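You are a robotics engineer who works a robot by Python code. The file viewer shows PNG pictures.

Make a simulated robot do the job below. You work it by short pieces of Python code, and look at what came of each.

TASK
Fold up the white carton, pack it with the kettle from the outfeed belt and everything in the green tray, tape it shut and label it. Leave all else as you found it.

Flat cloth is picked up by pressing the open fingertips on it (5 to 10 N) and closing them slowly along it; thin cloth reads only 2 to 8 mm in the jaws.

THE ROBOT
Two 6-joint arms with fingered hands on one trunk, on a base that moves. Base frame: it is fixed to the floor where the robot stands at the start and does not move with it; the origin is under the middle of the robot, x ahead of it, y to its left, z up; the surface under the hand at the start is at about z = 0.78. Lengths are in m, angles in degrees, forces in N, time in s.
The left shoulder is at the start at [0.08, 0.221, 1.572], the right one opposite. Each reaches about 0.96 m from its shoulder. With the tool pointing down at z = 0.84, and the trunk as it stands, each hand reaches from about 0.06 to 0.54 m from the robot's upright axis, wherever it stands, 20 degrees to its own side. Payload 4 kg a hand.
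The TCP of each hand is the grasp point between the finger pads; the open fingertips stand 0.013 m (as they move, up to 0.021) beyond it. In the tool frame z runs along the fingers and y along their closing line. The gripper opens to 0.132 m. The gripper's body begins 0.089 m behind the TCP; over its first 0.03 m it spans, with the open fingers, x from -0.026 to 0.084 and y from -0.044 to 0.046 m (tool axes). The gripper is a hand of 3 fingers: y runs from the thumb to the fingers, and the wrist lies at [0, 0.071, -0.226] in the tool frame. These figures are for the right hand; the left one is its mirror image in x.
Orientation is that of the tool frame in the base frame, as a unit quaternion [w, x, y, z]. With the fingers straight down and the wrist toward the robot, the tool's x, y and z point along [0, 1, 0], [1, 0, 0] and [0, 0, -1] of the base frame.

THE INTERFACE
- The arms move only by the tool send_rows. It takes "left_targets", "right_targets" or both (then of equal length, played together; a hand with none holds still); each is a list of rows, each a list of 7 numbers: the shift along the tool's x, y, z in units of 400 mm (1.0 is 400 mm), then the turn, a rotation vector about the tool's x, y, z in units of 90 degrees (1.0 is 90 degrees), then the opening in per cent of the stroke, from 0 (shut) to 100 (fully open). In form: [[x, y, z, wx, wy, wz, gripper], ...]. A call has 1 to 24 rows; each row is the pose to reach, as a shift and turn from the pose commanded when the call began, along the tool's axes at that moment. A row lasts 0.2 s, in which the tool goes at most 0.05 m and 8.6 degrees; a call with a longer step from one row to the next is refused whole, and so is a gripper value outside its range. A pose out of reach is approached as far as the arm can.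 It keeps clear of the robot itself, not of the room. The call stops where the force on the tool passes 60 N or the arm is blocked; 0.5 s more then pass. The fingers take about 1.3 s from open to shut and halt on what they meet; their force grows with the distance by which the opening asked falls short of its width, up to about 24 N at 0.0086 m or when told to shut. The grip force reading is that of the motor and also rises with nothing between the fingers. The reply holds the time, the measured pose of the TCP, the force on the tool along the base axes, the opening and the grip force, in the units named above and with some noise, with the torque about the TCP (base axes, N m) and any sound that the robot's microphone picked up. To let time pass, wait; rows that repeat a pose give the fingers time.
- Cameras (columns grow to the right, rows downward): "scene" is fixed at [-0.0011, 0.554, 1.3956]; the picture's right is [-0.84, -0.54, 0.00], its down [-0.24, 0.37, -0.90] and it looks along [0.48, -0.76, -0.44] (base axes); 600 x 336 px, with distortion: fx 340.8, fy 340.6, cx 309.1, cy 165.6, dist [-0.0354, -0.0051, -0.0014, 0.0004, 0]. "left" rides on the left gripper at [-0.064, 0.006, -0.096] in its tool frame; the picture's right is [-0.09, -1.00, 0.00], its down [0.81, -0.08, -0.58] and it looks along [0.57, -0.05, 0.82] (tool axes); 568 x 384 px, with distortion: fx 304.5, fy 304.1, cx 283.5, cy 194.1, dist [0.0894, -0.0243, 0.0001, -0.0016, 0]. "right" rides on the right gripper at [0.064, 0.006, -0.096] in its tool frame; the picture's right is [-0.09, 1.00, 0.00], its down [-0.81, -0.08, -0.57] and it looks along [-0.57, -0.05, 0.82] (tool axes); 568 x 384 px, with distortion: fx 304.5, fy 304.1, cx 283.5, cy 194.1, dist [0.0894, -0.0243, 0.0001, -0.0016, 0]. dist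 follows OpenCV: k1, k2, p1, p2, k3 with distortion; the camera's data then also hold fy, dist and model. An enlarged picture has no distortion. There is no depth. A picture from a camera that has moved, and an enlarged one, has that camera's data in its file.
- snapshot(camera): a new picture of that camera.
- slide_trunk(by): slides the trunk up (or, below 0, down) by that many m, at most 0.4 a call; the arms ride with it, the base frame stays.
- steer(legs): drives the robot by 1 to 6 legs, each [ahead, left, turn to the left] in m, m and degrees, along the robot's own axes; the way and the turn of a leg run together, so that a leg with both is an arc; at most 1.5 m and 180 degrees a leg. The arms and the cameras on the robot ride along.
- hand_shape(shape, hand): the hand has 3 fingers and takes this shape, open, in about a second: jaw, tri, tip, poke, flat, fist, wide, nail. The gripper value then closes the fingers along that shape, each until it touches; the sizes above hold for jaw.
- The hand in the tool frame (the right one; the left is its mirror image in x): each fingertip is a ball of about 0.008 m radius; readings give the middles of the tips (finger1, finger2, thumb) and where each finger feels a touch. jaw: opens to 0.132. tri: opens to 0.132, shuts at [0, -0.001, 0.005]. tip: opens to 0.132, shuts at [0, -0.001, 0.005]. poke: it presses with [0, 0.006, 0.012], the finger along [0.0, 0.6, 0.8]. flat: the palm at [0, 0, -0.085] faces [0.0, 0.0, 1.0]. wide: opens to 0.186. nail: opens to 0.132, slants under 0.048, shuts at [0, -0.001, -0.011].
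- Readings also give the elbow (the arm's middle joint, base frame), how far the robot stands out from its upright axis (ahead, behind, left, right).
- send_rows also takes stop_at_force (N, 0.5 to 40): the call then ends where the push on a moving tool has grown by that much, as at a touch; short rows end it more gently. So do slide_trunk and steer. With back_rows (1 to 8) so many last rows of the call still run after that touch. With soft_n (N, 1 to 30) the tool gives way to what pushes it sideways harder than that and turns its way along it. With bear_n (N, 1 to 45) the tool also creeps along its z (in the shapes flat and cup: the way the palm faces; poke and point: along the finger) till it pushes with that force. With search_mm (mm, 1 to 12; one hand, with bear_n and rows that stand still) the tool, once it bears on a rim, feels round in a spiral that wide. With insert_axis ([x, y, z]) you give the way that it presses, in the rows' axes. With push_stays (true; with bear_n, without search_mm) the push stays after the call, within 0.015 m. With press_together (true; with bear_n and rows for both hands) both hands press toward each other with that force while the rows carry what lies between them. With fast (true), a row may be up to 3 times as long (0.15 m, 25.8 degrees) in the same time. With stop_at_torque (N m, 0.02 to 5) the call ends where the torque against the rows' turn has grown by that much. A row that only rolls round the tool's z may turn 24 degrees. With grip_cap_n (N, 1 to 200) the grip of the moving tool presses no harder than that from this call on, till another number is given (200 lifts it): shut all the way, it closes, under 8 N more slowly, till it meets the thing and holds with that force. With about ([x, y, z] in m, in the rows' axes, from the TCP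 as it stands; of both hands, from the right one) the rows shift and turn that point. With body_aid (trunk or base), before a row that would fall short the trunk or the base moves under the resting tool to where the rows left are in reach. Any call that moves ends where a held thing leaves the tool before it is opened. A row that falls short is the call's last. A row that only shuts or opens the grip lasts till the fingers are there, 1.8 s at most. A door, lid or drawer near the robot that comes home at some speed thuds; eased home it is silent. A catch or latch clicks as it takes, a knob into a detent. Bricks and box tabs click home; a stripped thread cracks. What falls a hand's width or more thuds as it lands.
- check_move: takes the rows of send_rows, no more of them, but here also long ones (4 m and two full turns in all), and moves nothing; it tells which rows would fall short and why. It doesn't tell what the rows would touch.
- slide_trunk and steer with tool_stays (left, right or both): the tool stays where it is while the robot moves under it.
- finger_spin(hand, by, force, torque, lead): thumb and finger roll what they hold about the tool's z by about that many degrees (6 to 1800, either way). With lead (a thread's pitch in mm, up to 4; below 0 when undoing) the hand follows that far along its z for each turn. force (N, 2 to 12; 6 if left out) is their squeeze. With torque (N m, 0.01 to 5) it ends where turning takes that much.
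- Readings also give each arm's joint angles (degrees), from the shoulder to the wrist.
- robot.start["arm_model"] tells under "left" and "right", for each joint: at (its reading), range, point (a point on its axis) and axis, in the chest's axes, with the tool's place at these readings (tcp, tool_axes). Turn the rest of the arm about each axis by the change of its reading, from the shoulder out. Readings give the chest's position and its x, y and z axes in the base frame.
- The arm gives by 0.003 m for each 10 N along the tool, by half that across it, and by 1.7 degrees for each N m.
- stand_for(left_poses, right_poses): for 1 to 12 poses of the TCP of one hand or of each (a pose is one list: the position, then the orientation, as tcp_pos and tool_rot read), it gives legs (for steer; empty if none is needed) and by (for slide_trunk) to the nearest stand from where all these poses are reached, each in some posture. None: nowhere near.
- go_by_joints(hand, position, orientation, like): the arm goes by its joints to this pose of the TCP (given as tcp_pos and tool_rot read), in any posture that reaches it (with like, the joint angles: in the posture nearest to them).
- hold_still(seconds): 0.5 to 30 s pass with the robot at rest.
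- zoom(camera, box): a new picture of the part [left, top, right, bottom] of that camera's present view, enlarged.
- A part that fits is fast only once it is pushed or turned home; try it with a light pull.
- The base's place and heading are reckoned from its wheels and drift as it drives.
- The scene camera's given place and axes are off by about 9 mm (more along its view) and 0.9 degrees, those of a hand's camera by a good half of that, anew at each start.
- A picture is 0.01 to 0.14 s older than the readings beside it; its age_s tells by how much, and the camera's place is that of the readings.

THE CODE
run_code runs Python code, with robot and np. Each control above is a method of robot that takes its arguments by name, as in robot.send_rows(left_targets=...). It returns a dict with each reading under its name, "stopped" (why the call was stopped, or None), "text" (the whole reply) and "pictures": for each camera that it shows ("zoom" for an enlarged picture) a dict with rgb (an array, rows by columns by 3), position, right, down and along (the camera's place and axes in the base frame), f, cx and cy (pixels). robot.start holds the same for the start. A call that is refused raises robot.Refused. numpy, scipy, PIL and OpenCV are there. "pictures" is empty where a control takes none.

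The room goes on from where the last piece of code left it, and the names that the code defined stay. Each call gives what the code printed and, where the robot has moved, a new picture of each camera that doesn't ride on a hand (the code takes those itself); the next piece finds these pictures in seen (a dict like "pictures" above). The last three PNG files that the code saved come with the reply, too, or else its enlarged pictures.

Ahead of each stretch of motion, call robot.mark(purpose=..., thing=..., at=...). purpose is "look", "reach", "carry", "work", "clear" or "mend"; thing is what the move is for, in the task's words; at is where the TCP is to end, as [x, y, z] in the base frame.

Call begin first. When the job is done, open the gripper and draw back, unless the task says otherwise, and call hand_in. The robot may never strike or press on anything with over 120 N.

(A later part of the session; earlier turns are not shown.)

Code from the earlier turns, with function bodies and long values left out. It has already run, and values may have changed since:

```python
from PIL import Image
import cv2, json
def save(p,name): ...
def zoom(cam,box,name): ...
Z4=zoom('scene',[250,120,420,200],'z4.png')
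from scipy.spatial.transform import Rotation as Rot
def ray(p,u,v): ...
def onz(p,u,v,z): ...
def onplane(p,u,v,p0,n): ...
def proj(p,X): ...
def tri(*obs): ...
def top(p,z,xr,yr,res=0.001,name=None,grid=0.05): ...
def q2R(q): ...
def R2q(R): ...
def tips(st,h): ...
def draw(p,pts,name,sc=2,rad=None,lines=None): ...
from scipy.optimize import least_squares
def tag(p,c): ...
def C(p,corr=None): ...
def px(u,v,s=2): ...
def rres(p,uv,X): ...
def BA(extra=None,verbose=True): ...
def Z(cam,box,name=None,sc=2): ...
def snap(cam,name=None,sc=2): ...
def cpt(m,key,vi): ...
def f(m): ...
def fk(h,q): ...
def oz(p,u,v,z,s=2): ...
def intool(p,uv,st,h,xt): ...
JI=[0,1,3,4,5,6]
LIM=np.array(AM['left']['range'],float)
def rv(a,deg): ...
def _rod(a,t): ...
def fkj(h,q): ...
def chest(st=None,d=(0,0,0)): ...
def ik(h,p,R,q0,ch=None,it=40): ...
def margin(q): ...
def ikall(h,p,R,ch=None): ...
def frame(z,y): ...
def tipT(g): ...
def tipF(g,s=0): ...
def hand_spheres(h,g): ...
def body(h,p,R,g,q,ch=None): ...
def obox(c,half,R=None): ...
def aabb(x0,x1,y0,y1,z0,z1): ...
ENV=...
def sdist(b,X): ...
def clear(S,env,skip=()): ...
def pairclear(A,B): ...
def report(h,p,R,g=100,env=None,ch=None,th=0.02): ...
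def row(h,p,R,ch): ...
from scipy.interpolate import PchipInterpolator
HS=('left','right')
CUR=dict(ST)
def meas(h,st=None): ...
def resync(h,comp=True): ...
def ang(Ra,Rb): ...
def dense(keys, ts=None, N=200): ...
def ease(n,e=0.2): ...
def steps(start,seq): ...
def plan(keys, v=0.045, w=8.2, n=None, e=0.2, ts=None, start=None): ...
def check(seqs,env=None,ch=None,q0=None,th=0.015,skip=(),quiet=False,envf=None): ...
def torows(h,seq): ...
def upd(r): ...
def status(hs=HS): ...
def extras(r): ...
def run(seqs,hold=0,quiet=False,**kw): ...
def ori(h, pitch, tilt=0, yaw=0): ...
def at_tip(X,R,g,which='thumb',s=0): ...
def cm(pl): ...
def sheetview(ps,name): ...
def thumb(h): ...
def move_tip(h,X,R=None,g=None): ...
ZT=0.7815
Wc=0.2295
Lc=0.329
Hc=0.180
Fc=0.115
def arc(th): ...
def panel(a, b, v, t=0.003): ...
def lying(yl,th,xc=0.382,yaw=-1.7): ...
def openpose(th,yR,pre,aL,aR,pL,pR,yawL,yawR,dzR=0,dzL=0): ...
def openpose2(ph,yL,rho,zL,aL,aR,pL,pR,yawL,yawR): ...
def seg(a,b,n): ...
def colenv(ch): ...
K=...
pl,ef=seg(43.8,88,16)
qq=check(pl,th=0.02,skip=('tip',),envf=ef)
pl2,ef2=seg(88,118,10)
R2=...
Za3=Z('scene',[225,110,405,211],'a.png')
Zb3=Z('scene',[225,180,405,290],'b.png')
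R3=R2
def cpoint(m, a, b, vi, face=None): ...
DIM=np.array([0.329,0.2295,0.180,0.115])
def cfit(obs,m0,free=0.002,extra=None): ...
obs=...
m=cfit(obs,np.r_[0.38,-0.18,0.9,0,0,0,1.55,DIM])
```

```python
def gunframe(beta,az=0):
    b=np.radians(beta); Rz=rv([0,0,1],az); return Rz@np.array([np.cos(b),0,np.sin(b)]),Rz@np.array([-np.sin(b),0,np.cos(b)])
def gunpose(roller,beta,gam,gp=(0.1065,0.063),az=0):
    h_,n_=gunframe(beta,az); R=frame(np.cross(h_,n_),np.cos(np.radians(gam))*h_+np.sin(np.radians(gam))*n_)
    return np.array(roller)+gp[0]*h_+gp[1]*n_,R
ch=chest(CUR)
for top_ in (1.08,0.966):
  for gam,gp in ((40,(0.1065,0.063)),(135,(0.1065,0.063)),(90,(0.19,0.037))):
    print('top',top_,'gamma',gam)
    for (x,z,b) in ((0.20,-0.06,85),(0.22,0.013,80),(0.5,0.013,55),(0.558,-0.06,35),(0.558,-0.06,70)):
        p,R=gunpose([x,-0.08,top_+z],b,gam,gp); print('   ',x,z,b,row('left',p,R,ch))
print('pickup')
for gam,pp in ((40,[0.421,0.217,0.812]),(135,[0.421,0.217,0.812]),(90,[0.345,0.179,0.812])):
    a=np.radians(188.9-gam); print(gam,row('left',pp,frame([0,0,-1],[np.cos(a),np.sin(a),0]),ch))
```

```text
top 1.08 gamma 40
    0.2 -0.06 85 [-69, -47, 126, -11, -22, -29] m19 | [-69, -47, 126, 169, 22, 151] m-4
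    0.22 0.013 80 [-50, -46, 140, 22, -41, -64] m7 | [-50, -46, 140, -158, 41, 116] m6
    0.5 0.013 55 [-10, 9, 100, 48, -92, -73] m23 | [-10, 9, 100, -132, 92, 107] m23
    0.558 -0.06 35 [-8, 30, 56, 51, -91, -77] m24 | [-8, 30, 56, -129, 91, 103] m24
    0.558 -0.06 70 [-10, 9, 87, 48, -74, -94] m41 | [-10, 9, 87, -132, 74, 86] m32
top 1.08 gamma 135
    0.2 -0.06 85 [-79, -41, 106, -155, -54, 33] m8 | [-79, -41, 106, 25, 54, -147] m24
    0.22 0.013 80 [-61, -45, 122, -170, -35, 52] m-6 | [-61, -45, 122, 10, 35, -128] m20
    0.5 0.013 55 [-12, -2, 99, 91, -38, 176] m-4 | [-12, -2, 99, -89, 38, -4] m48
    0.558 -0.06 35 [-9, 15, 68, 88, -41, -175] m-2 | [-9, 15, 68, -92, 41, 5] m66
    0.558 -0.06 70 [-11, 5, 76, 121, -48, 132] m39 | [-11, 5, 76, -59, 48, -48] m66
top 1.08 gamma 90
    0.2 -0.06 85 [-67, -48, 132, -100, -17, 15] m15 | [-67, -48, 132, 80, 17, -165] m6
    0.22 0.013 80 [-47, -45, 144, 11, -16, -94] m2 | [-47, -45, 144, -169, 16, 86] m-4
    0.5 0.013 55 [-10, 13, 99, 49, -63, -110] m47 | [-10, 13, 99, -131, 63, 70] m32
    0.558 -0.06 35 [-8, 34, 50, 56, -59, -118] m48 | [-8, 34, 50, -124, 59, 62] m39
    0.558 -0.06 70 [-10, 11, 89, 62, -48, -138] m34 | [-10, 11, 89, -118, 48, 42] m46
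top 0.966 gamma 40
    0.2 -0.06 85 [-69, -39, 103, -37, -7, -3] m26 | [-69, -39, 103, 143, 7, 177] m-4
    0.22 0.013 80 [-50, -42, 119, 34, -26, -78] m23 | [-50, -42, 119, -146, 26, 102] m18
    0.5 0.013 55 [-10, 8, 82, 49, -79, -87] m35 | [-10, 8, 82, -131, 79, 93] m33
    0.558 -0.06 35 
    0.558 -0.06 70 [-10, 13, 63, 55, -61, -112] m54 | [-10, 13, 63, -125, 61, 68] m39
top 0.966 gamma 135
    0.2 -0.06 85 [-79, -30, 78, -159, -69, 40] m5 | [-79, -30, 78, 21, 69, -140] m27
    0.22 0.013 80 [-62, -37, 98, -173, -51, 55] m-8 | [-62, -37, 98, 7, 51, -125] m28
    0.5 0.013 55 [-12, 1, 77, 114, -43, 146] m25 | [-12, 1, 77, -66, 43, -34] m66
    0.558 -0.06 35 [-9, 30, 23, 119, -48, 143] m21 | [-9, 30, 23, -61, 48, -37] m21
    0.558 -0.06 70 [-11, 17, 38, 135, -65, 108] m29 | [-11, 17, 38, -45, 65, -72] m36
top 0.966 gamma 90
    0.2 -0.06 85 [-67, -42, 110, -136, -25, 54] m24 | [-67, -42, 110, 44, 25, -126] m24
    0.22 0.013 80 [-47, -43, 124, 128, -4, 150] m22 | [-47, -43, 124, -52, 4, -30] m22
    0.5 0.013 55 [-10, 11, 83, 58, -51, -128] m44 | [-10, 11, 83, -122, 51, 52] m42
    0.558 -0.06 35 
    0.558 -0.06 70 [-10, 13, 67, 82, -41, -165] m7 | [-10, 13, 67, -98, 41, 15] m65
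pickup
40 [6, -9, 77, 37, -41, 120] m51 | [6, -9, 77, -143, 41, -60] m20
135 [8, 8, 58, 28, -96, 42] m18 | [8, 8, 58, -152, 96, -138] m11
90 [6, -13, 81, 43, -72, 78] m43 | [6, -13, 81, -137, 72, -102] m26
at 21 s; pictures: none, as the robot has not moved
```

```python
def align(a,b):
    a=a/np.linalg.norm(a); b=b/np.linalg.norm(b); v=np.cross(a,b); s=np.linalg.norm(v)
    return np.eye(3) if s<1e-9 else Rot.from_rotvec(v/s*np.arctan2(s,a@b)).as_matrix()
def wallgrip(h,c,Rb,half,pitch,tilt,gap=0,g=100,off=(0,0)):
    # thumb and inner finger on the wall at local y=+-half
    m=1 if h=='right' else -1; R=ori(h,pitch,tilt); T=tipT(g); F=tipF(g,m)
    d=R@(F-T); R=align(d,d*np.array([1,0,1]))@R
    mid=np.array([off[0],-m*(half+0.009+gap),off[1]])
    return np.array(c)+Rb@(mid-R@(T+F)/2),Rb@R,g
def tube(c,Rb,ax=(0.205,0.166,0.116),name='carton'): return {name:obox(c,ax,Rb)}
c0=np.array([0.383,-0.19,ZT+0.117]); 
def tipstate(s,yaw0=-5.3,yaw1=30,c1=(0.38,-0.11)):
    ph=np.interp(s,[0,0.12,0.9,1],[0,3,90,90]); t=np.radians(ph)
    z=ZT+0.205*np.sin(t)+0.117*np.cos(t)+np.interp(s,[0,0.12,0.85,1],[0,0.02,0.02,0])
    xy=c0[:2]+(np.array(c1)-c0[:2])*min(1,s/0.6); yaw=yaw0+(yaw1-yaw0)*np.clip((s-0.3)/0.65,0,1)
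    return np.r_[xy,z],rv([0,0,1],yaw)@rv([0,1,0],-ph)
for pitch in (0,15,30):
  for tilt in (38,50):
    print('pitch',pitch,'tilt',tilt)
    ss=np.linspace(0,1,25); sq={h:[wallgrip(h,*tipstate(s),0.166,pitch,tilt) for s in ss] for h in HS}
    q0={h:ikall(h,*sq[h][0][:2],chest(CUR))[0] for h in HS if ikall(h,*sq[h][0][:2],chest(CUR))}
    check(sq,q0=q0,skip=('tip',),envf=lambda i:tube(*tipstate(ss[i])),th=0.008)
```

```text
pitch 0 tilt 38
left 25 rows; margin (np.float64(0.6), 'J6', 3) ikerr 0.0001 dq 29 end [-96, -30, 94, -56, -71, 112] {}
right 25 rows; margin (np.float64(-15.1), 'J6', 4) ikerr 0.0001 dq 8 end [40, 10, 57, 48, -92, -116] {}
pitch 0 tilt 50
left 25 rows; margin (np.float64(0.8), 'J6', 4) ikerr 0.0002 dq 51 end [-91, -36, 97, -62, -57, 106] {}
right 25 rows; margin (np.float64(-16.2), 'J6', 6) ikerr 0.0002 dq 10 end [37, 19, 44, 44, -94, -126] {}
pitch 15 tilt 38
left 25 rows; margin (np.float64(7.9), 'J1', 24) ikerr 0.0002 dq 34 end [-99, -25, 82, -66, -80, 115] {}
right 25 rows; margin (np.float64(-6.3), 'J6', 3) ikerr 0.0000 dq 11 end [41, 17, 38, 60, -88, -135] {}
pitch 15 tilt 50
left 25 rows; margin (np.float64(10.2), 'J6', 3) ikerr 0.0001 dq 62 end [-96, -31, 87, -71, -68, 108] {}
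right 25 rows; margin (np.float64(-8.1), 'J6', 5) ikerr 0.0001 dq 13 end [39, 31, 15, 55, -86, -149] {}
pitch 30 tilt 38
left 25 rows; margin (np.float64(8.7), 'J1', 23) ikerr 0.0002 dq 44 end [-98, -19, 67, -76, -86, 116] {'carton': (0.008, 'cam', 24)}
right 25 rows; margin (np.float64(-2.0), 'J4', 22) ikerr 0.0238 dq 36 end [41, 33, 0, 71, -86, -163] {'carton': (0.008, 'cam', 24)}
pitch 30 tilt 50
left 25 rows; margin (np.float64(10.6), 'J1', 23) ikerr 0.0002 dq 108 end [-96, -27, 76, -80, -76, 108] {}
right 25 rows; margin (np.float64(0.4), 'J6', 4) ikerr 0.0337 dq 21 end [39, 25, 24, 64, -93, -156] {}
at 21 s; pictures: none, as the robot has not moved
```

```python
def quick(h,seq,ch,br=0):
    s=ikall(h,*seq[0][:2],ch)
    if not s: return -99,0,0
    q=s[br]; mm=999; dq=0; col=9; c=ch[0]; cb=aabb(c[0]-0.3,c[0]-0.075,c[1]-0.095,c[1]+0.095,0,1.7)
    for p,R,g in seq:
        q2,e=ik(h,p,R,q,ch,15); dq=max(dq,abs(q2-q).max()); q=q2
        if e>0.002: return -50,0,0
        mm=min(mm,min(min(q[i]-LIM[i,0],LIM[i,1]-q[i]) for i in JI if i!=3),q[3]-20,147-q[3])
        col=min(col,sdist(cb,fkj(h,q)[2][3]+c)-0.075)
    return round(mm),round(dq),round(col,2)
ss=np.linspace(0,1,15); out=[]
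for dx,dy in ((0,0),(-0.06,0),(0,-0.12),(-0.06,-0.12),(-0.12,-0.12),(-0.06,-0.18)):
  for dz in (0.012,-0.04):
    ch=chest(CUR,(dx,dy,dz))
    for pitch in (10,25):
      for yaw1 in (-30,0,30):
        r_=[quick(h,[wallgrip(h,*tipstate(s,yaw1=yaw1,c1=(0.39,-0.13)),0.166,pitch,40) for s in ss],ch) for h in HS]
        out.append((min(r_[0][0],r_[1][0]),dx,dy,dz,pitch,yaw1,r_))
for o in sorted(out,key=lambda o:-o[0])[:30]: print(o)
```

```text
(11, -0.12, -0.12, 0.012, 25, 0, [(15, 18, np.float64(0.09)), (11, 18, np.float64(0.07))])
(9, -0.06, -0.12, 0.012, 25, 0, [(13, 16, np.float64(0.04)), (9, 16, np.float64(0.02))])
(9, -0.06, -0.18, 0.012, 25, 0, [(9, 14, np.float64(0.07)), (12, 19, np.float64(0.02))])
(6, 0, -0.12, 0.012, 25, -30, [(11, 19, np.float64(0.06)), (6, 38, np.float64(-0.08))])
(6, 0, -0.12, 0.012, 25, 0, [(12, 14, np.float64(-0.01)), (6, 13, np.float64(-0.02))])
(5, -0.06, 0, 0.012, 25, 0, [(22, 29, np.float64(0.06)), (5, 13, np.float64(0.1))])
(3, -0.12, -0.12, -0.04, 25, 0, [(7, 16, np.float64(0.08)), (3, 16, np.float64(0.06))])
(2, 0, 0, 0.012, 25, -30, [(22, 17, np.float64(0.07)), (2, 12, np.float64(0.03))])
(2, 0, 0, 0.012, 25, 0, [(16, 31, np.float64(0.06)), (2, 12, np.float64(0.07))])
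(1, -0.12, -0.12, 0.012, 10, 0, [(6, 14, np.float64(0.09)), (1, 14, np.float64(0.08))])
(1, -0.06, -0.18, -0.04, 25, -30, [(1, 19, np.float64(0.12)), (4, 85, np.float64(0.01))])
(1, -0.06, -0.18, -0.04, 25, 0, [(1, 13, np.float64(0.05)), (4, 18, np.float64(0.01))])
(1, -0.06, -0.18, -0.04, 25, 30, [(1, 22, np.float64(-0.07)), (4, 17, np.float64(0.05))])
(0, -0.06, -0.12, -0.04, 25, 0, [(5, 15, np.float64(0.03)), (0, 14, np.float64(0.01))])
(-1, -0.06, -0.18, 0.012, 10, -30, [(-1, 20, np.float64(0.16)), (1, 73, np.float64(0.02))])
(-1, -0.06, -0.18, 0.012, 10, 0, [(-1, 12, np.float64(0.07)), (1, 16, np.float64(0.03))])
(-1, -0.06, -0.18, 0.012, 10, 30, [(-1, 19, np.float64(-0.06)), (1, 16, np.float64(0.09))])
(-2, 0, -0.12, -0.04, 25, -30, [(4, 13, np.float64(0.05)), (-2, 36, np.float64(-0.09))])
(-2, 0, -0.12, -0.04, 25, 0, [(4, 13, np.float64(-0.02)), (-2, 12, np.float64(-0.04))])
(-3, -0.06, -0.12, 0.012, 10, 0, [(2, 14, np.float64(0.04)), (-3, 14, np.float64(0.03))])
(-3, -0.06, -0.12, 0.012, 10, 30, [(2, 26, np.float64(-0.01)), (-3, 18, np.float64(0.11))])
(-4, -0.06, 0, 0.012, 10, -30, [(10, 16, np.float64(0.12)), (-4, 13, np.float64(0.0))])
(-4, -0.06, 0, 0.012, 10, 0, [(10, 19, np.float64(0.07)), (-4, 12, np.float64(0.1))])
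(-4, -0.06, 0, -0.04, 25, -30, [(15, 17, np.float64(0.1)), (-4, 14, np.float64(0.0))])
(-4, -0.06, 0, -0.04, 25, 0, [(15, 25, np.float64(0.06)), (-4, 12, np.float64(0.08))])
(-5, 0, -0.12, 0.012, 10, -30, [(0, 13, np.float64(0.08)), (-5, 19, np.float64(-0.1))])
(-5, 0, -0.12, 0.012, 10, 0, [(0, 13, np.float64(-0.01)), (-5, 13, np.float64(-0.02))])
(-7, 0, 0, 0.012, 10, -30, [(10, 15, np.float64(0.08)), (-7, 13, np.float64(0.02))])
(-7, 0, 0, 0.012, 10, 0, [(10, 20, np.float64(0.06)), (-7, 10, np.float64(0.07))])
(-7, 0, 0, 0.012, 10, 30, [(10, 46, np.float64(0.08)), (-7, 20, np.float64(0.13))])
at 21 s; pictures: none, as the robot has not moved
```

```python
def tipstate(s,yaw0=-5.3,yaw1=30,c1=(0.38,-0.11),c0=c0,hz=0.117,hx=0.205,lift=0.018):
    ph=90*(0.5-0.5*np.cos(np.pi*np.clip((s-0.03)/0.92,0,1)))*0.5+45*np.clip((s-0.03)/0.92,0,1); t=np.radians(ph)
    z=ZT+hx*np.sin(t)+hz*np.cos(t)+np.interp(s,[0,0.1,0.88,1],[0,lift,lift,0])
    u=np.clip(s/0.5,0,1); u=u*(2-u)
    xy=c0[:2]+(np.array(c1)-c0[:2])*u; yaw=yaw0+(yaw1-yaw0)*np.clip((s-0.2)/0.75,0,1)
    return np.r_[xy,z],rv([0,0,1],yaw)@rv([0,1,0],-ph)
out=[]; ss=np.linspace(0,1,13)
for dz in (0.012,-0.02):
    ch=chest(CUR,(0,0,dz))
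    for pitch in (25,33,41):
      for yaw1 in (-35,-20,-5):
       for c1 in ((0.40,-0.05),(0.44,-0.05),(0.42,-0.11)):
        r_=[quick(h,[wallgrip(h,*tipstate(s,yaw1=yaw1,c1=c1),0.166,pitch,40) for s in ss],ch) for h in HS]
        out.append((min(r_[0][0],r_[1][0]),dz,pitch,yaw1,c1,[tuple(map(float,x)) for x in r_]))
for o in sorted(out,key=lambda o:-o[0])[:25]: print(o)
```

```text
(9, 0.012, 33, -20, (0.4, -0.05), [(17.0, 15.0, 0.05), (9.0, 14.0, -0.02)])
(9, 0.012, 33, -5, (0.4, -0.05), [(19.0, 16.0, 0.01), (9.0, 13.0, -0.0)])
(9, 0.012, 33, -5, (0.44, -0.05), [(19.0, 17.0, 0.04), (9.0, 14.0, 0.02)])
(9, -0.02, 41, -20, (0.4, -0.05), [(15.0, 14.0, 0.04), (9.0, 14.0, -0.03)])
(9, -0.02, 41, -5, (0.4, -0.05), [(14.0, 15.0, 0.01), (9.0, 12.0, -0.01)])
(9, -0.02, 41, -5, (0.44, -0.05), [(13.0, 17.0, 0.04), (9.0, 14.0, 0.01)])
(8, 0.012, 33, -20, (0.42, -0.11), [(16.0, 17.0, 0.07), (8.0, 13.0, 0.02)])
(8, 0.012, 33, -5, (0.42, -0.11), [(13.0, 21.0, 0.05), (8.0, 12.0, 0.05)])
(8, -0.02, 41, -20, (0.42, -0.11), [(12.0, 17.0, 0.06), (8.0, 12.0, 0.02)])
(7, -0.02, 41, -5, (0.42, -0.11), [(7.0, 21.0, 0.04), (8.0, 12.0, 0.04)])
(6, -0.02, 41, -20, (0.44, -0.05), [(6.0, 18.0, 0.07), (9.0, 15.0, -0.03)])
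(5, 0.012, 41, -5, (0.4, -0.05), [(5.0, 16.0, 0.02), (8.0, 13.0, 0.0)])
(4, 0.012, 25, -20, (0.44, -0.05), [(19.0, 14.0, 0.09), (4.0, 15.0, -0.03)])
(4, 0.012, 25, -5, (0.44, -0.05), [(19.0, 15.0, 0.04), (4.0, 13.0, 0.02)])
(4, -0.02, 33, -20, (0.44, -0.05), [(22.0, 14.0, 0.07), (4.0, 15.0, -0.04)])
(4, -0.02, 33, -5, (0.44, -0.05), [(22.0, 16.0, 0.04), (4.0, 13.0, 0.01)])
(3, 0.012, 25, -20, (0.4, -0.05), [(19.0, 14.0, 0.05), (3.0, 14.0, -0.03)])
(3, 0.012, 25, -20, (0.42, -0.11), [(21.0, 16.0, 0.07), (3.0, 12.0, 0.02)])
(3, 0.012, 25, -5, (0.4, -0.05), [(19.0, 15.0, 0.01), (3.0, 13.0, -0.0)])
(3, 0.012, 25, -5, (0.42, -0.11), [(21.0, 19.0, 0.05), (3.0, 11.0, 0.05)])
(3, 0.012, 41, -5, (0.44, -0.05), [(3.0, 17.0, 0.05), (7.0, 14.0, 0.02)])
(3, -0.02, 33, -20, (0.4, -0.05), [(22.0, 14.0, 0.04), (3.0, 14.0, -0.03)])
(3, -0.02, 33, -20, (0.42, -0.11), [(25.0, 16.0, 0.06), (3.0, 12.0, 0.01)])
(3, -0.02, 33, -5, (0.4, -0.05), [(22.0, 15.0, 0.01), (3.0, 12.0, -0.01)])
(3, -0.02, 33, -5, (0.42, -0.11), [(22.0, 20.0, 0.04), (3.0, 11.0, 0.04)])
at 21 s; pictures: none, as the robot has not moved
```

```python
Zr=Z('right',[0,110,360,230],'a.png',2)
print(Zr['rgb'].shape)
for uv in [(3,317),(150,319),(300,322),(450,326),(540,327),(560,324),(680,320)]: print(uv,oz(R3,*uv,1.020))
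for uv in [(3,289),(250,293),(540,301)]: print(uv,oz(R3,*uv,1.026))
```

```text
(383, 568, 3)
(3, 317) [ 0.1968 -0.3354  1.02  ]
(150, 319) [ 0.2097 -0.3368  1.02  ]
(300, 322) [ 0.228 -0.339  1.02 ]
(450, 326) [ 0.2554 -0.3425  1.02  ]
(540, 327) [ 0.2792 -0.3454  1.02  ]
(560, 324) [ 0.2857 -0.3454  1.02  ]
(680, 320) [ 0.3364 -0.3498  1.02  ]
(3, 289) [ 0.1965 -0.3324  1.026 ]
(250, 293) [ 0.2194 -0.3342  1.026 ]
(540, 301) [ 0.2736 -0.3393  1.026 ]
at 21 s; pictures: a.png
```

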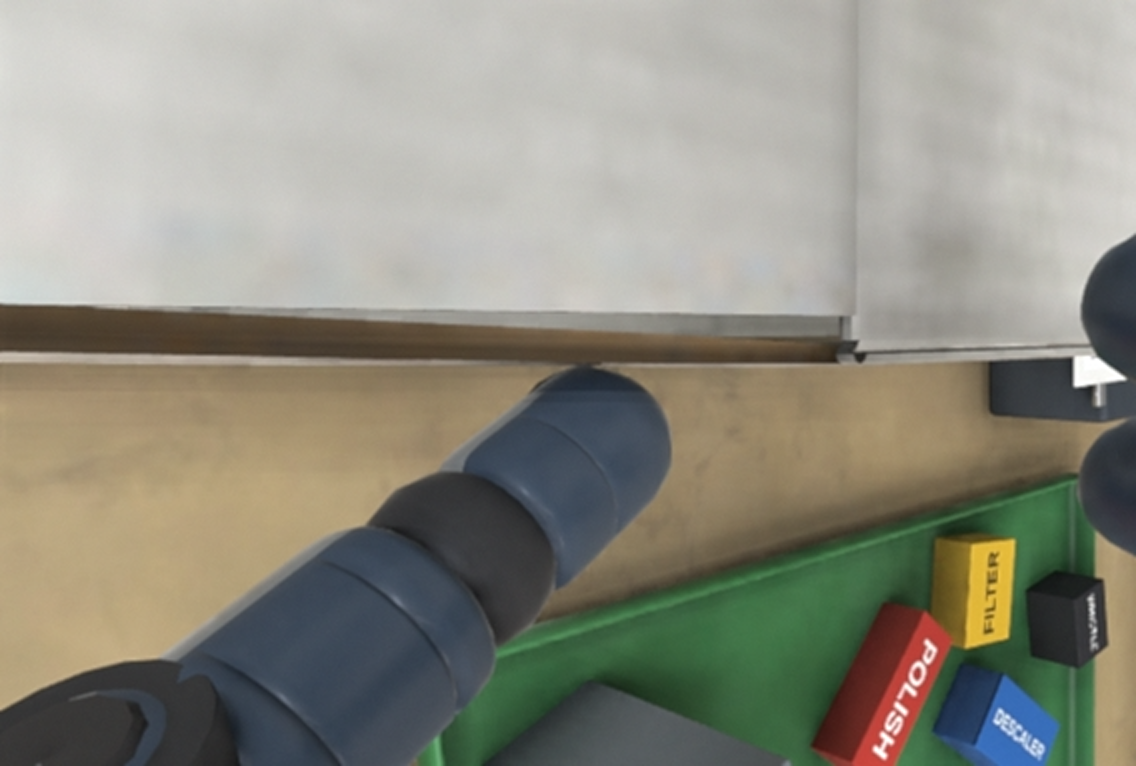

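```python
Rb0=rv([0,0,1],-5.3); c0=np.array([0.381,-0.191,ZT+0.117])
for h in HS: resync(h)
tl,tr=thumb('left'),thumb('right')
pl=plan({'left':[move_tip('left',tl+[0,0,-0.001])],'right':[move_tip('right',tr+[0.001,0.019,-0.007])]},v=0.006)
robot.mark(purpose='work',thing='white carton',at=[float(x) for x in pl['right'][-1][0]])
r=run(pl,hold=2)
tl,tr=thumb('left'),thumb('right')
gl=wallgrip('left',c0,Rb0,0.166,33,40,gap=0.022); gr=wallgrip('right',c0,Rb0,0.166,33,40,gap=0.022)
pl=plan({'left':[move_tip('left',tl+[0,0.016,0.006]),gl],'right':[move_tip('right',tr+[0,-0.04,-0.008],ori('right',49,26,0),45),gr]},v=0.025,w=5)
check(pl,envf=lambda i:tube(c0,Rb0),th=0.015)
if cm(pl):
    robot.mark(purpose='reach',thing='white carton',at=[float(x) for x in gr[0]])
    r=run(pl,hold=1)
    Za3=Z('scene',[225,110,405,211],'a.png'); Zb3=Z('scene',[225,180,405,290],'b.png'); R3=snap('right'); L3=snap('left')
    Image.fromarray(np.hstack([L3['rgb'],R3['rgb']])).save('c.png')
```

```text
>> left_mean force: [0.22, 1.75, -2.47]
  >> left_touch: [-, -, [-0.0054, -0.0457, 0.0103]]
  >> right_mean force: [-0.46, -1.67, 1.15]
  >> right_touch: [-, -, [0.005, -0.0352, 0.0139]]
t 22.3
l tcp [0.349  0.0042 0.8114] err [ 0.3  1.  -0.4] 0.2 deg F [0.8, 1.4, -2.3] T [0.09, -0.08, -0.04] w 0.0662 gf 0.1 q [-9, -7, 62, 47, -74, -33]
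r tcp [ 0.2674 -0.3322  1.0315] err [0.7 1.6 1.7] 0.0 deg F [-0.4, -1.2, 0.9] T [-0.04, 0.04, 0.05] w 0.0466 gf 0.0 q [71, -26, 122, 14, -109, -86]
left 14 rows; margin (np.float64(28.9), 'J6', 13) ikerr 0.0002 dq 2 end [-11, -9, 85, 34, -86, -22] {'table': (0.003, 'tip', 0), 'carton': (0.007, 'tip', 0)}
right 14 rows; margin (np.float64(-2.5), 'J6', 6) ikerr 0.0002 dq 7 end [54, 6, 69, 12, -107, -71] {'carton': (-0.014, 'tip', 0)}
right hand would fall short: row 5, 6, 7, 8, 9 (row 5: joint 5 at its end (1 is at the shoulder); short by 0.007 m and 2.0 degrees; another posture of the arm reaches the last pose; with body_aid the robot looks for a place from which the rows are in reach)
at 22 s; pictures: scene
```

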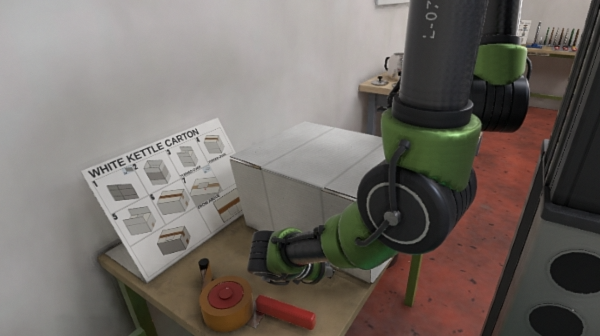

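```python
pl=plan({'left':[move_tip('left',tl+[0,0.016,0.006]),gl],'right':[move_tip('right',tr+[0.003,-0.034,-0.012],ori('right',51,24,0),45),at_tip([0.272,-0.37,0.92],ori('right',46,33,-3),75),gr]},v=0.025,w=5)
check(pl,envf=lambda i:tube(c0,Rb0),th=0.015)
if cm(pl):
    robot.mark(purpose='reach',thing='white carton',at=[float(x) for x in gr[0]])
    r=run(pl,hold=1)
    Za3=Z('scene',[225,110,405,211],'a.png'); Zb3=Z('scene',[225,180,405,290],'b.png'); R3=snap('right'); L3=snap('left')
    Image.fromarray(np.hstack([L3['rgb'],R3['rgb']])).save('c.png')
```

```text
left 11 rows; margin (np.float64(28.9), 'J6', 10) ikerr 0.0001 dq 3 end [-11, -9, 85, 34, -86, -22] {'table': (0.003, 'tip', 0), 'carton': (0.009, 'tip', 0)}
right 11 rows; margin (np.float64(3.6), 'J6', 2) ikerr 0.0000 dq 7 end [54, 6, 69, 12, -107, -71] {'carton': (-0.011, 'tip', 0)}
  >> left_touch: [-, -, [-0.0026, -0.0854, 0.0091]]
  >> right_touch: [[0.009, 0.0764, 0.0062], [-0.0049, 0.0591, -0.013], -]
t 25.3
l tcp [0.3994 0.0139 0.8999] err [-0.7  1.3  1.8] 1.0 deg F [-2.2, 5.7, 1.7] T [0.25, 0.27, -0.34] w 0.1321 gf 0.1 q [-10, -10, 86, 33, -88, -22]
r tcp [ 0.3658 -0.3977  0.9021] err [ 3.4 -3.   4. ] 2.2 deg F [1.6, -6.7, 4.6] T [0.66, -0.53, -0.44] w 0.1317 gf 0.1 q [56, 5, 70, 14, -107, -71]
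at 25 s; pictures: scene, a.png, b.png, c.png
```

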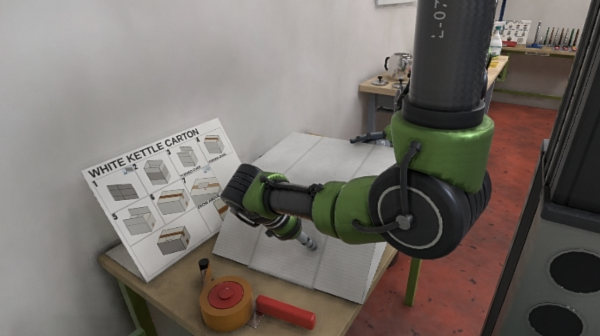

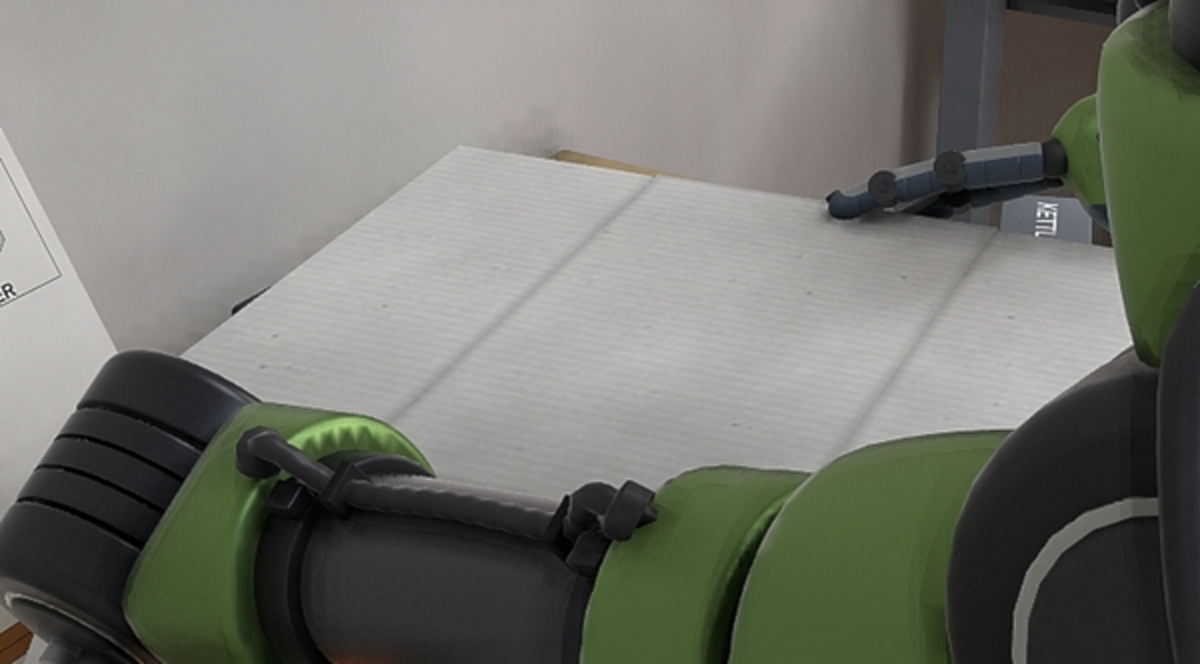

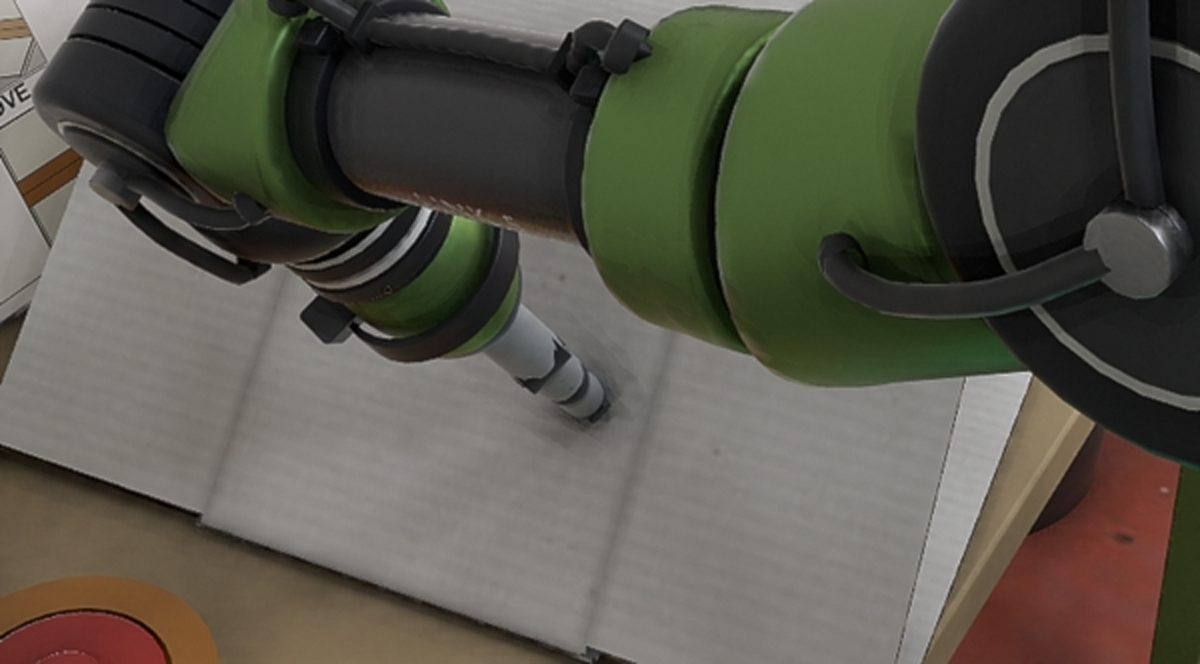

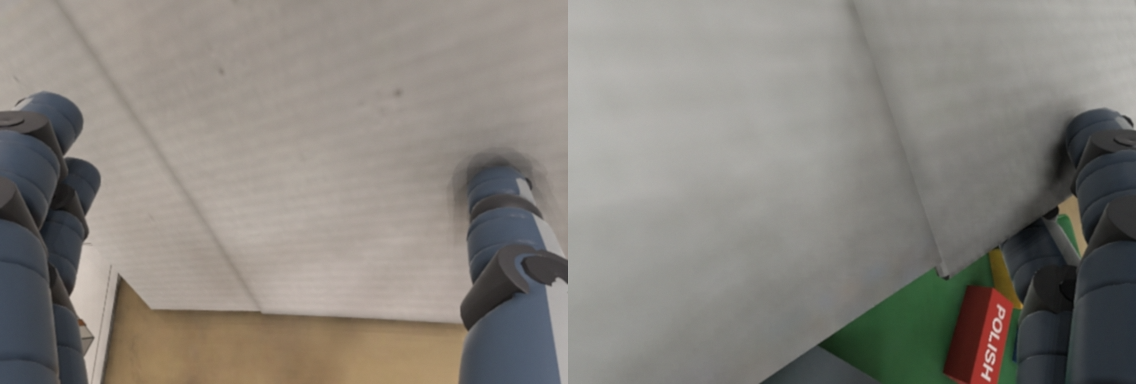

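```python
obs=[(Za3,px(460,146),(1,1,2,'long')),(Za3,px(657,175),(1,1,1)),(Za3,px(997,227),(1,1,-1)),(Zb3,px(199,520),(0,0,1)),(Zb3,px(586,655),(0,0,-1)),(R3,(375,273),(1,1,1)),(L3,(260,313),(0,0,1)),(L3,(152,308),(0,0,2,'short'))]
m=cfit(obs,np.r_[0.38,-0.18,0.86,0,0,0,0.8,DIM],extra=lambda m:[(cpoint(m,0,0,1)[2]-ZT-0.003)/0.003,(cpoint(m,1,0,1)[2]-ZT-0.003)/0.005])
for k in [(0,0,-1),(0,0,1),(1,0,-1),(1,0,1),(0,1,-1),(1,1,-1),(1,1,1),(1,1,2)]: print(k,cpoint(m,*k))
print(tips(CUR,'left'),tips(CUR,'right'))
for h,pts in (('left',[[-0.0026,-0.0854,0.0091]]),('right',[[0.009,0.0764,0.0062],[-0.0049,0.0591,-0.013]])): print(meas(h)[0]+np.array(pts)@meas(h)[1].T)
Sx=snap('scene','a.png')
```

```text
centre [ 0.415  -0.1923  0.8474] rot [-2.4  1.4  6.2] theta 22.4 dims [0.3377 0.2391 0.1636 0.1477] res [27.  43.9 20.3  7.3  6.2 90.6  9.7 10.6]
(0, 0, -1) [0.302  0.0758 0.7925]
(0, 0, 1) [0.4646 0.0936 0.7883]
(1, 0, -1) [ 0.339  -0.2611  0.8061]
(1, 0, 1) [ 0.5016 -0.2434  0.8018]
(0, 1, -1) [ 0.3283 -0.1412  0.893 ]
(1, 1, -1) [ 0.3653 -0.4781  0.9065]
(1, 1, 1) [ 0.5279 -0.4604  0.9023]
(1, 1, 2) [ 0.6747 -0.4444  0.8984]
[[ 0.4596 -0.0009  0.9422]
 [ 0.4684  0.0163  0.9294]
 [ 0.334   0.0138  0.8558]] [[ 0.4287 -0.4002  0.952 ]
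 [ 0.4215 -0.4105  0.9212]
 [ 0.307  -0.3831  0.8572]]
[[0.3297 0.008  0.85  ]]
[[ 0.4287 -0.3997  0.9468]
 [ 0.4077 -0.4192  0.9404]]
at 25 s; pictures: a.png
```

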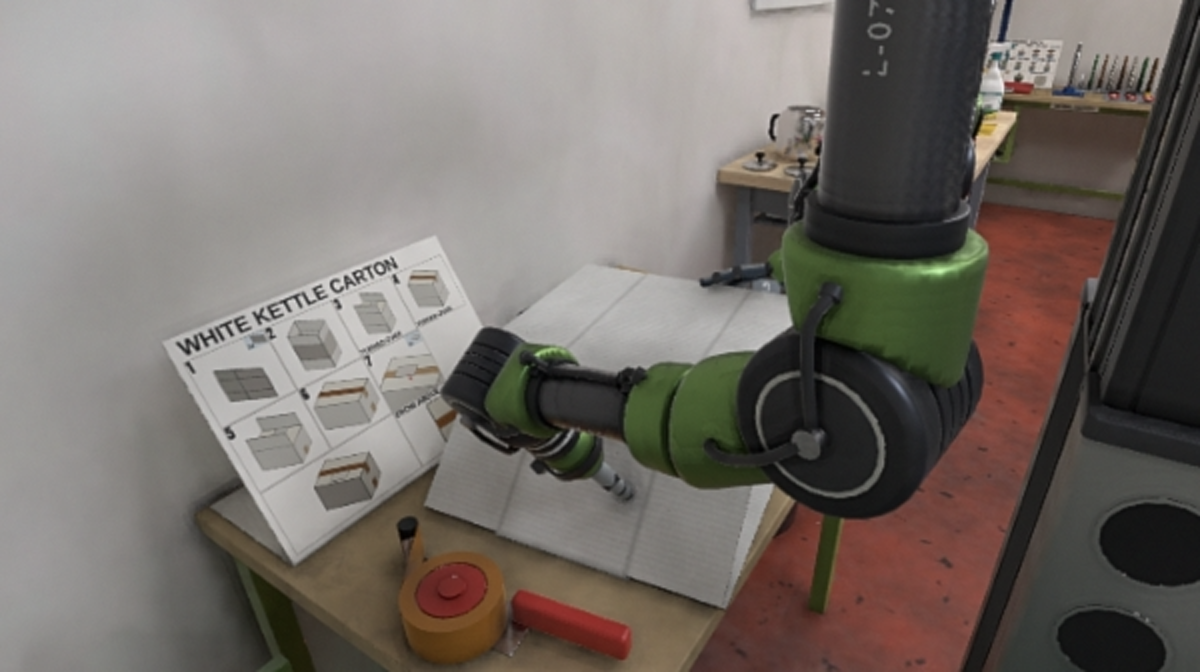

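```python
obs[5]=(R3,(375,273),(1,1,-1))
m=cfit(obs,np.r_[0.38,-0.18,0.86,0,0,0,0.8,DIM],extra=lambda m:[(cpoint(m,0,0,1)[2]-ZT-0.003)/0.003,(cpoint(m,1,0,1)[2]-ZT-0.003)/0.005])
for k in [(0,0,-1),(0,0,1),(1,0,-1),(1,0,1),(0,1,-1),(1,1,-1),(1,1,1),(1,1,2),(0,0,2)]: print(k,cpoint(m,*k))
M1=m
```

```text
centre [ 0.4153 -0.1647  0.8682] rot [-0.1  0.1  6.8] theta 43.8 dims [0.3296 0.2303 0.1812 0.1158] res [0.5 1.4 1.5 1.9 1.7 2.7 1.2 0.4]
(0, 0, -1) [0.2957 0.0719 0.788 ]
(0, 0, 1) [0.4756 0.0934 0.7876]
(1, 0, -1) [ 0.3349 -0.2568  0.7883]
(1, 0, 1) [ 0.5148 -0.2354  0.7879]
(0, 1, -1) [ 0.3159 -0.0941  0.9485]
(1, 1, -1) [ 0.355  -0.4229  0.9488]
(1, 1, 1) [ 0.5349 -0.4014  0.9484]
(1, 1, 2) [ 0.6499 -0.3877  0.9481]
(0, 0, 2) [0.5906 0.1071 0.7874]
at 25 s; pictures: none, as the robot has not moved
```

```python
def lyingM(m,dth=0):
    mm=m.copy(); B=cpoint(m,0,0,1)/2+cpoint(m,0,0,-1)/2; R=Rot.from_rotvec(m[3:6]).as_matrix(); u=R@[0,-1,0]; v=R@[Hc/2+Fc,0,0]; th=m[6]+np.radians(dth); w=R@[0,-np.cos(th),np.sin(th)]
    A,Bb,D=B,B+Lc*u,B+Wc*w; E=Bb+Wc*w
    return {'cLeft':panel(A,D,v),'cTop':panel(D,E,v),'cRight':panel(Bb,E,v)}
for h in HS: resync(h)
pR,RRr=meas('right'); tl=thumb('left')
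kl=[move_tip('left',tl+[0,0.02,0.014],g=95),at_tip([0.325,0.085,0.84],ori('left',28,34,0),65),at_tip([0.325,0.097,0.805],ori('left',25,30,-3),50)]
kr=[(pR+[0,-0.012,0.014],rv([0,1,0],-3)@RRr,100),(pR+[0.0,-0.04,0.03],ori('right',42,33,2),80),at_tip([0.375,-0.455,0.93],ori('right',46,24,6),35)]
pl=plan({'left':kl,'right':kr},v=0.015,w=4)
check(pl,envf=lambda i:lyingM(M1,min(8,i*2)),th=0.015)
if cm(pl):
    robot.mark(purpose='mend',thing='white carton',at=[float(x) for x in kr[-1][0]])
    r=run(pl,hold=2)
    Za3=Z('scene',[225,110,405,211],'a.png'); Zb3=Z('scene',[205,180,385,290],'b.png'); R3=snap('right'); L3=snap('left')
    Image.fromarray(np.hstack([L3['rgb'],R3['rgb']])).save('c.png')
```

```text
left 13 rows; margin (np.float64(22.8), 'J6', 4) ikerr 0.0002 dq 2 end [-2, -12, 79, 24, -85, -18] {'cLeft': (0.0, 'tip', 0)}
right 13 rows; margin (np.float64(7.6), 'J6', 2) ikerr 0.0002 dq 2 end [55, 4, 83, 12, -102, -77] {'cTop': (-0.006, 'tip', 0), 'cRight': (-0.002, 'tip', 1)}
  >> left_mean force: [0.17, 0.37, -0.19]
  >> right_mean force: [-0.03, 0.15, -0.04]
  >> right_touch: [-, -, [0.0067, -0.0248, 0.0003]]
t 28.9
l tcp [0.362  0.1015 0.8242] err [ 0.6  0.6 -1.7] 0.9 deg F [-0.7, 0.1, -0.4] T [0.06, 0.01, 0.02] w 0.0653 gf 0.1 q [-1, -13, 80, 25, -84, -18]
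r tcp [ 0.3948 -0.4513  0.9529] err [ 0.1  3.3 -2.7] 2.1 deg F [-0.4, -0.8, -0.5] T [0.0, -0.02, 0.01] w 0.0435 gf 0.1 q [55, 4, 84, 10, -103, -77]
at 29 s; pictures: scene, a.png, b.png, c.png
```

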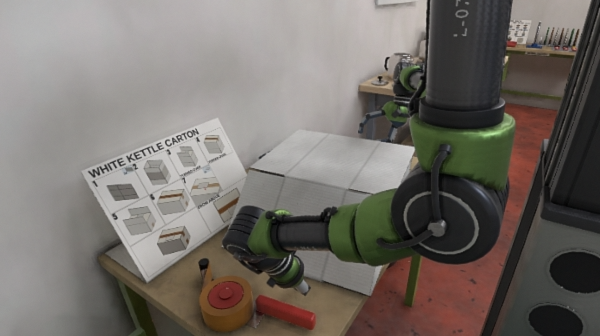

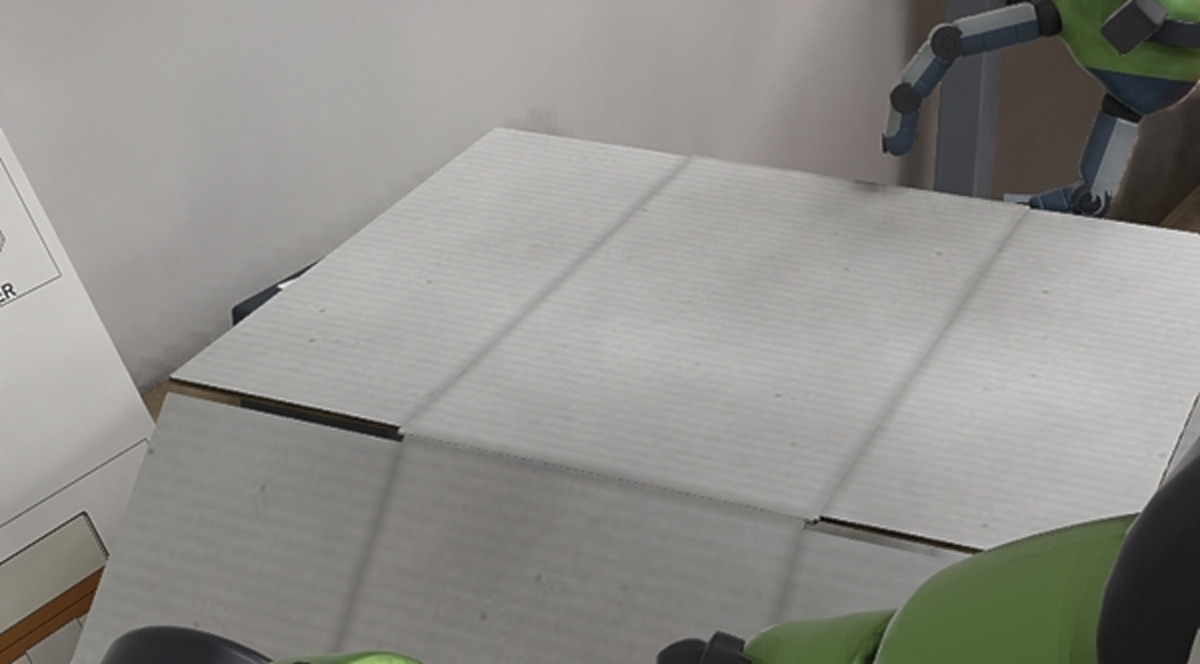

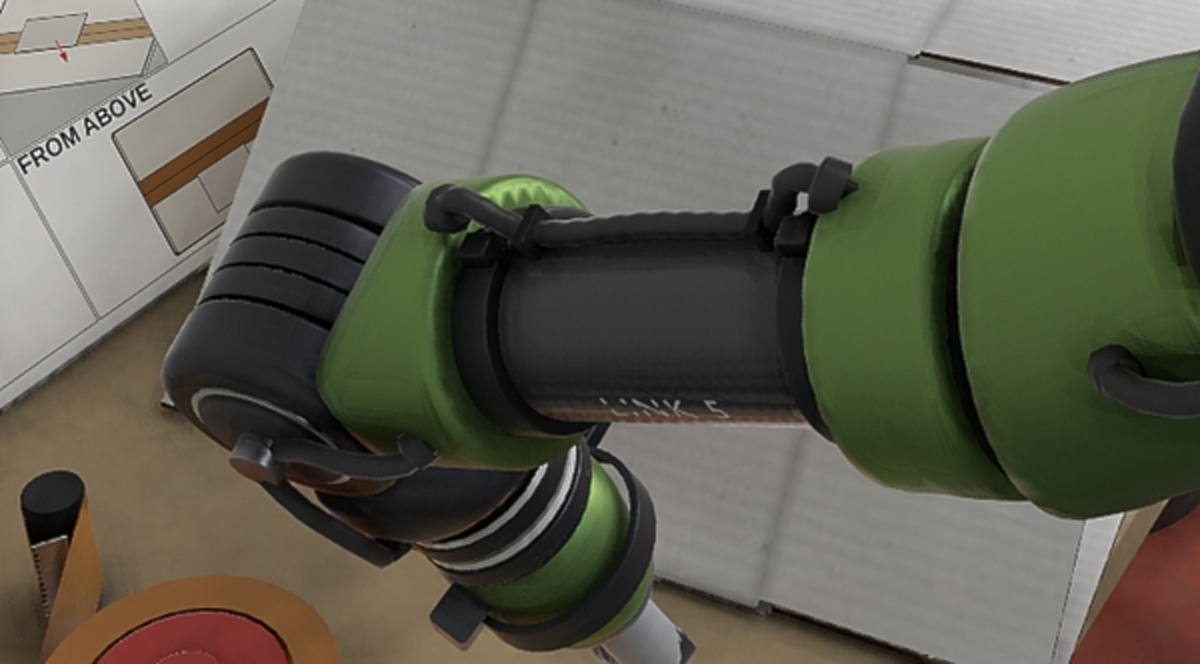

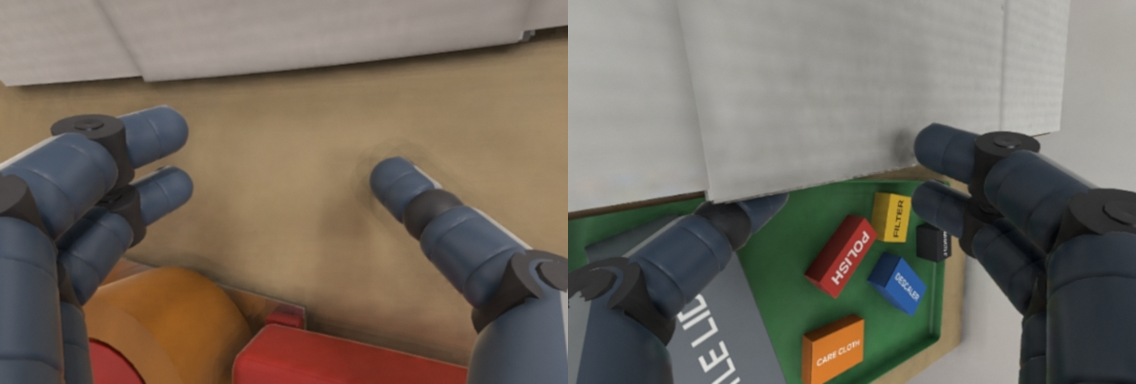

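```python
obs=[(Za3,px(497,127),(1,1,2,'long')),(Za3,px(694,155),(1,1,1)),(Za3,px(1029,207),(1,1,-1)),(Za3,px(169,377),(0,1,2,'long')),(Za3,px(399,432),(0,1,1)),(Za3,px(806,523),(0,1,-1)),(Zb3,px(759,607),(0,0,-1)),(R3,(141,202),(1,1,-1)),(L3,(143,81),(0,0,1)),(L3,(521,41),(0,0,-1)),(L3,(5,86),(0,0,2,'short'))]
m=cfit(obs,M1)
for k in [(0,0,-1),(0,0,1),(1,0,-1),(1,0,1),(0,1,-1),(1,1,-1),(1,1,1),(1,1,2),(1,0,2),(0,0,2)]: print(k,cpoint(m,*k))
M2=m
print(tips(CUR,'left'),tips(CUR,'right'),CUR['right_fingertips'])
print(meas('right')[0]+meas('right')[1]@[0.0067,-0.0248,0.0003])
print('printer corner before',proj(C(Za3),oz(Z4,64,310,0.86))*2,'label corner before',proj(C(Za3),oz(Z4,127,304,0.863))*2)
Zq=Z('right',[330,100,568,260],'a.png')
```

```text
centre [ 0.4109 -0.1949  0.8684] rot [-0.3  0.3  6.5] theta 44.2 dims [0.3298 0.2314 0.1813 0.1169] res [0.6 1.1 0.2 0.2 0.8 1.3 2.  2.8 1.5 1.7 0.6]
(0, 0, -1) [0.2922 0.042  0.7866]
(0, 0, 1) [0.4724 0.0625 0.7855]
(1, 0, -1) [ 0.3296 -0.2872  0.7882]
(1, 0, 1) [ 0.5098 -0.2667  0.7871]
(0, 1, -1) [ 0.312  -0.1231  0.9497]
(1, 1, -1) [ 0.3493 -0.4523  0.9513]
(1, 1, 1) [ 0.5295 -0.4318  0.9502]
(1, 1, 2) [ 0.6457 -0.4186  0.9495]
(1, 0, 2) [ 0.626  -0.2535  0.7864]
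(0, 0, 2) [0.5886 0.0757 0.7848]
[[0.3995 0.0904 0.8433]
 [0.4026 0.1128 0.832 ]
 [0.3256 0.0971 0.8033]] [[ 0.4138 -0.4364  0.9734]
 [ 0.4228 -0.457   0.9656]
 [ 0.376  -0.4525  0.9307]] [[0.0113, 0.0292, 0.0047], [-0.0124, 0.0282, 0.0053], [0.0001, -0.029, 0.0031]]
[ 0.3747 -0.4476  0.9373]
printer corner before [[233.031  307.9635]] label corner before [[291.6493 302.3809]]
at 29 s; pictures: a.png
```

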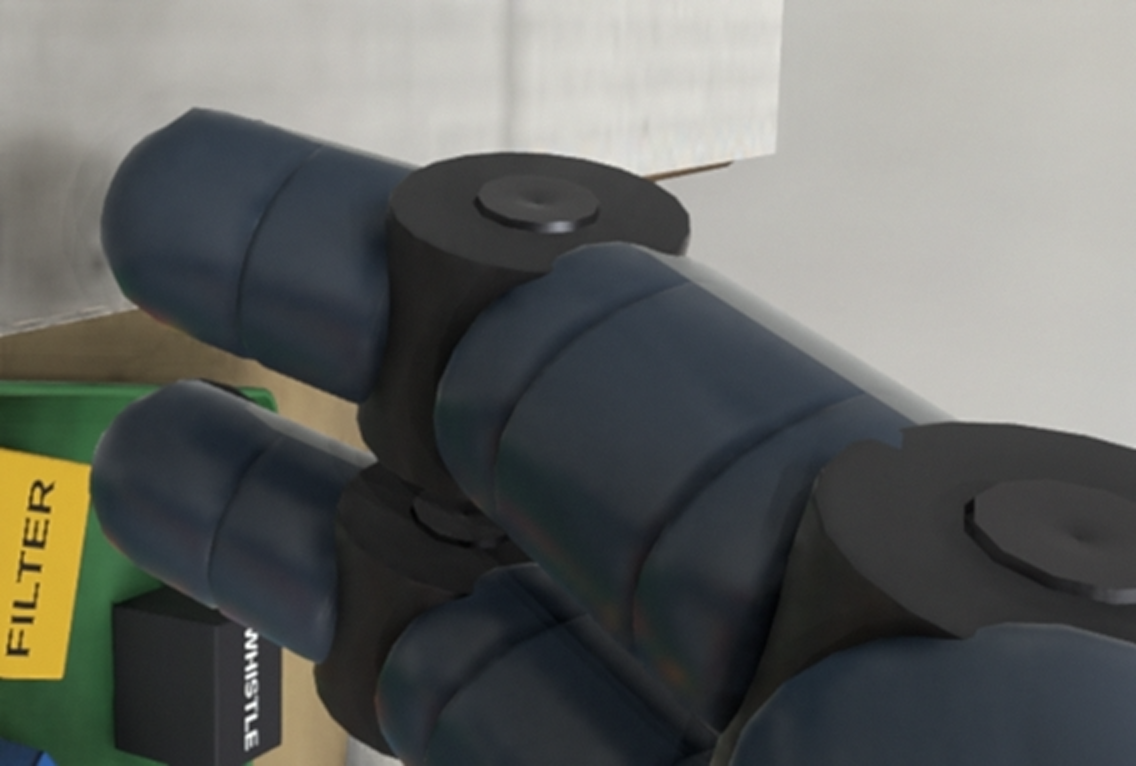

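```python
Zq=Z('scene',[245,130,325,175])
lab0=[oz(Z4,*uv,0.863) for uv in [(127,304),(196,251),(300,357)]]; lab0=[lab0[2],lab0[0],lab0[1],lab0[1]+lab0[2]-lab0[0],lab0[2]]
pr0=[oz(Z4,*uv,0.86) for uv in [(226,362),(64,310),(205,234)]]
draw(C(Zq),[], 'a.png',2,lines=[lab0,pr0])
Image.fromarray(cv2.resize(Zq['rgb'],None,fx=2,fy=2,interpolation=cv2.INTER_CUBIC)).save('b.png')
```

```text
at 29 s; pictures: a.png, b.png
```

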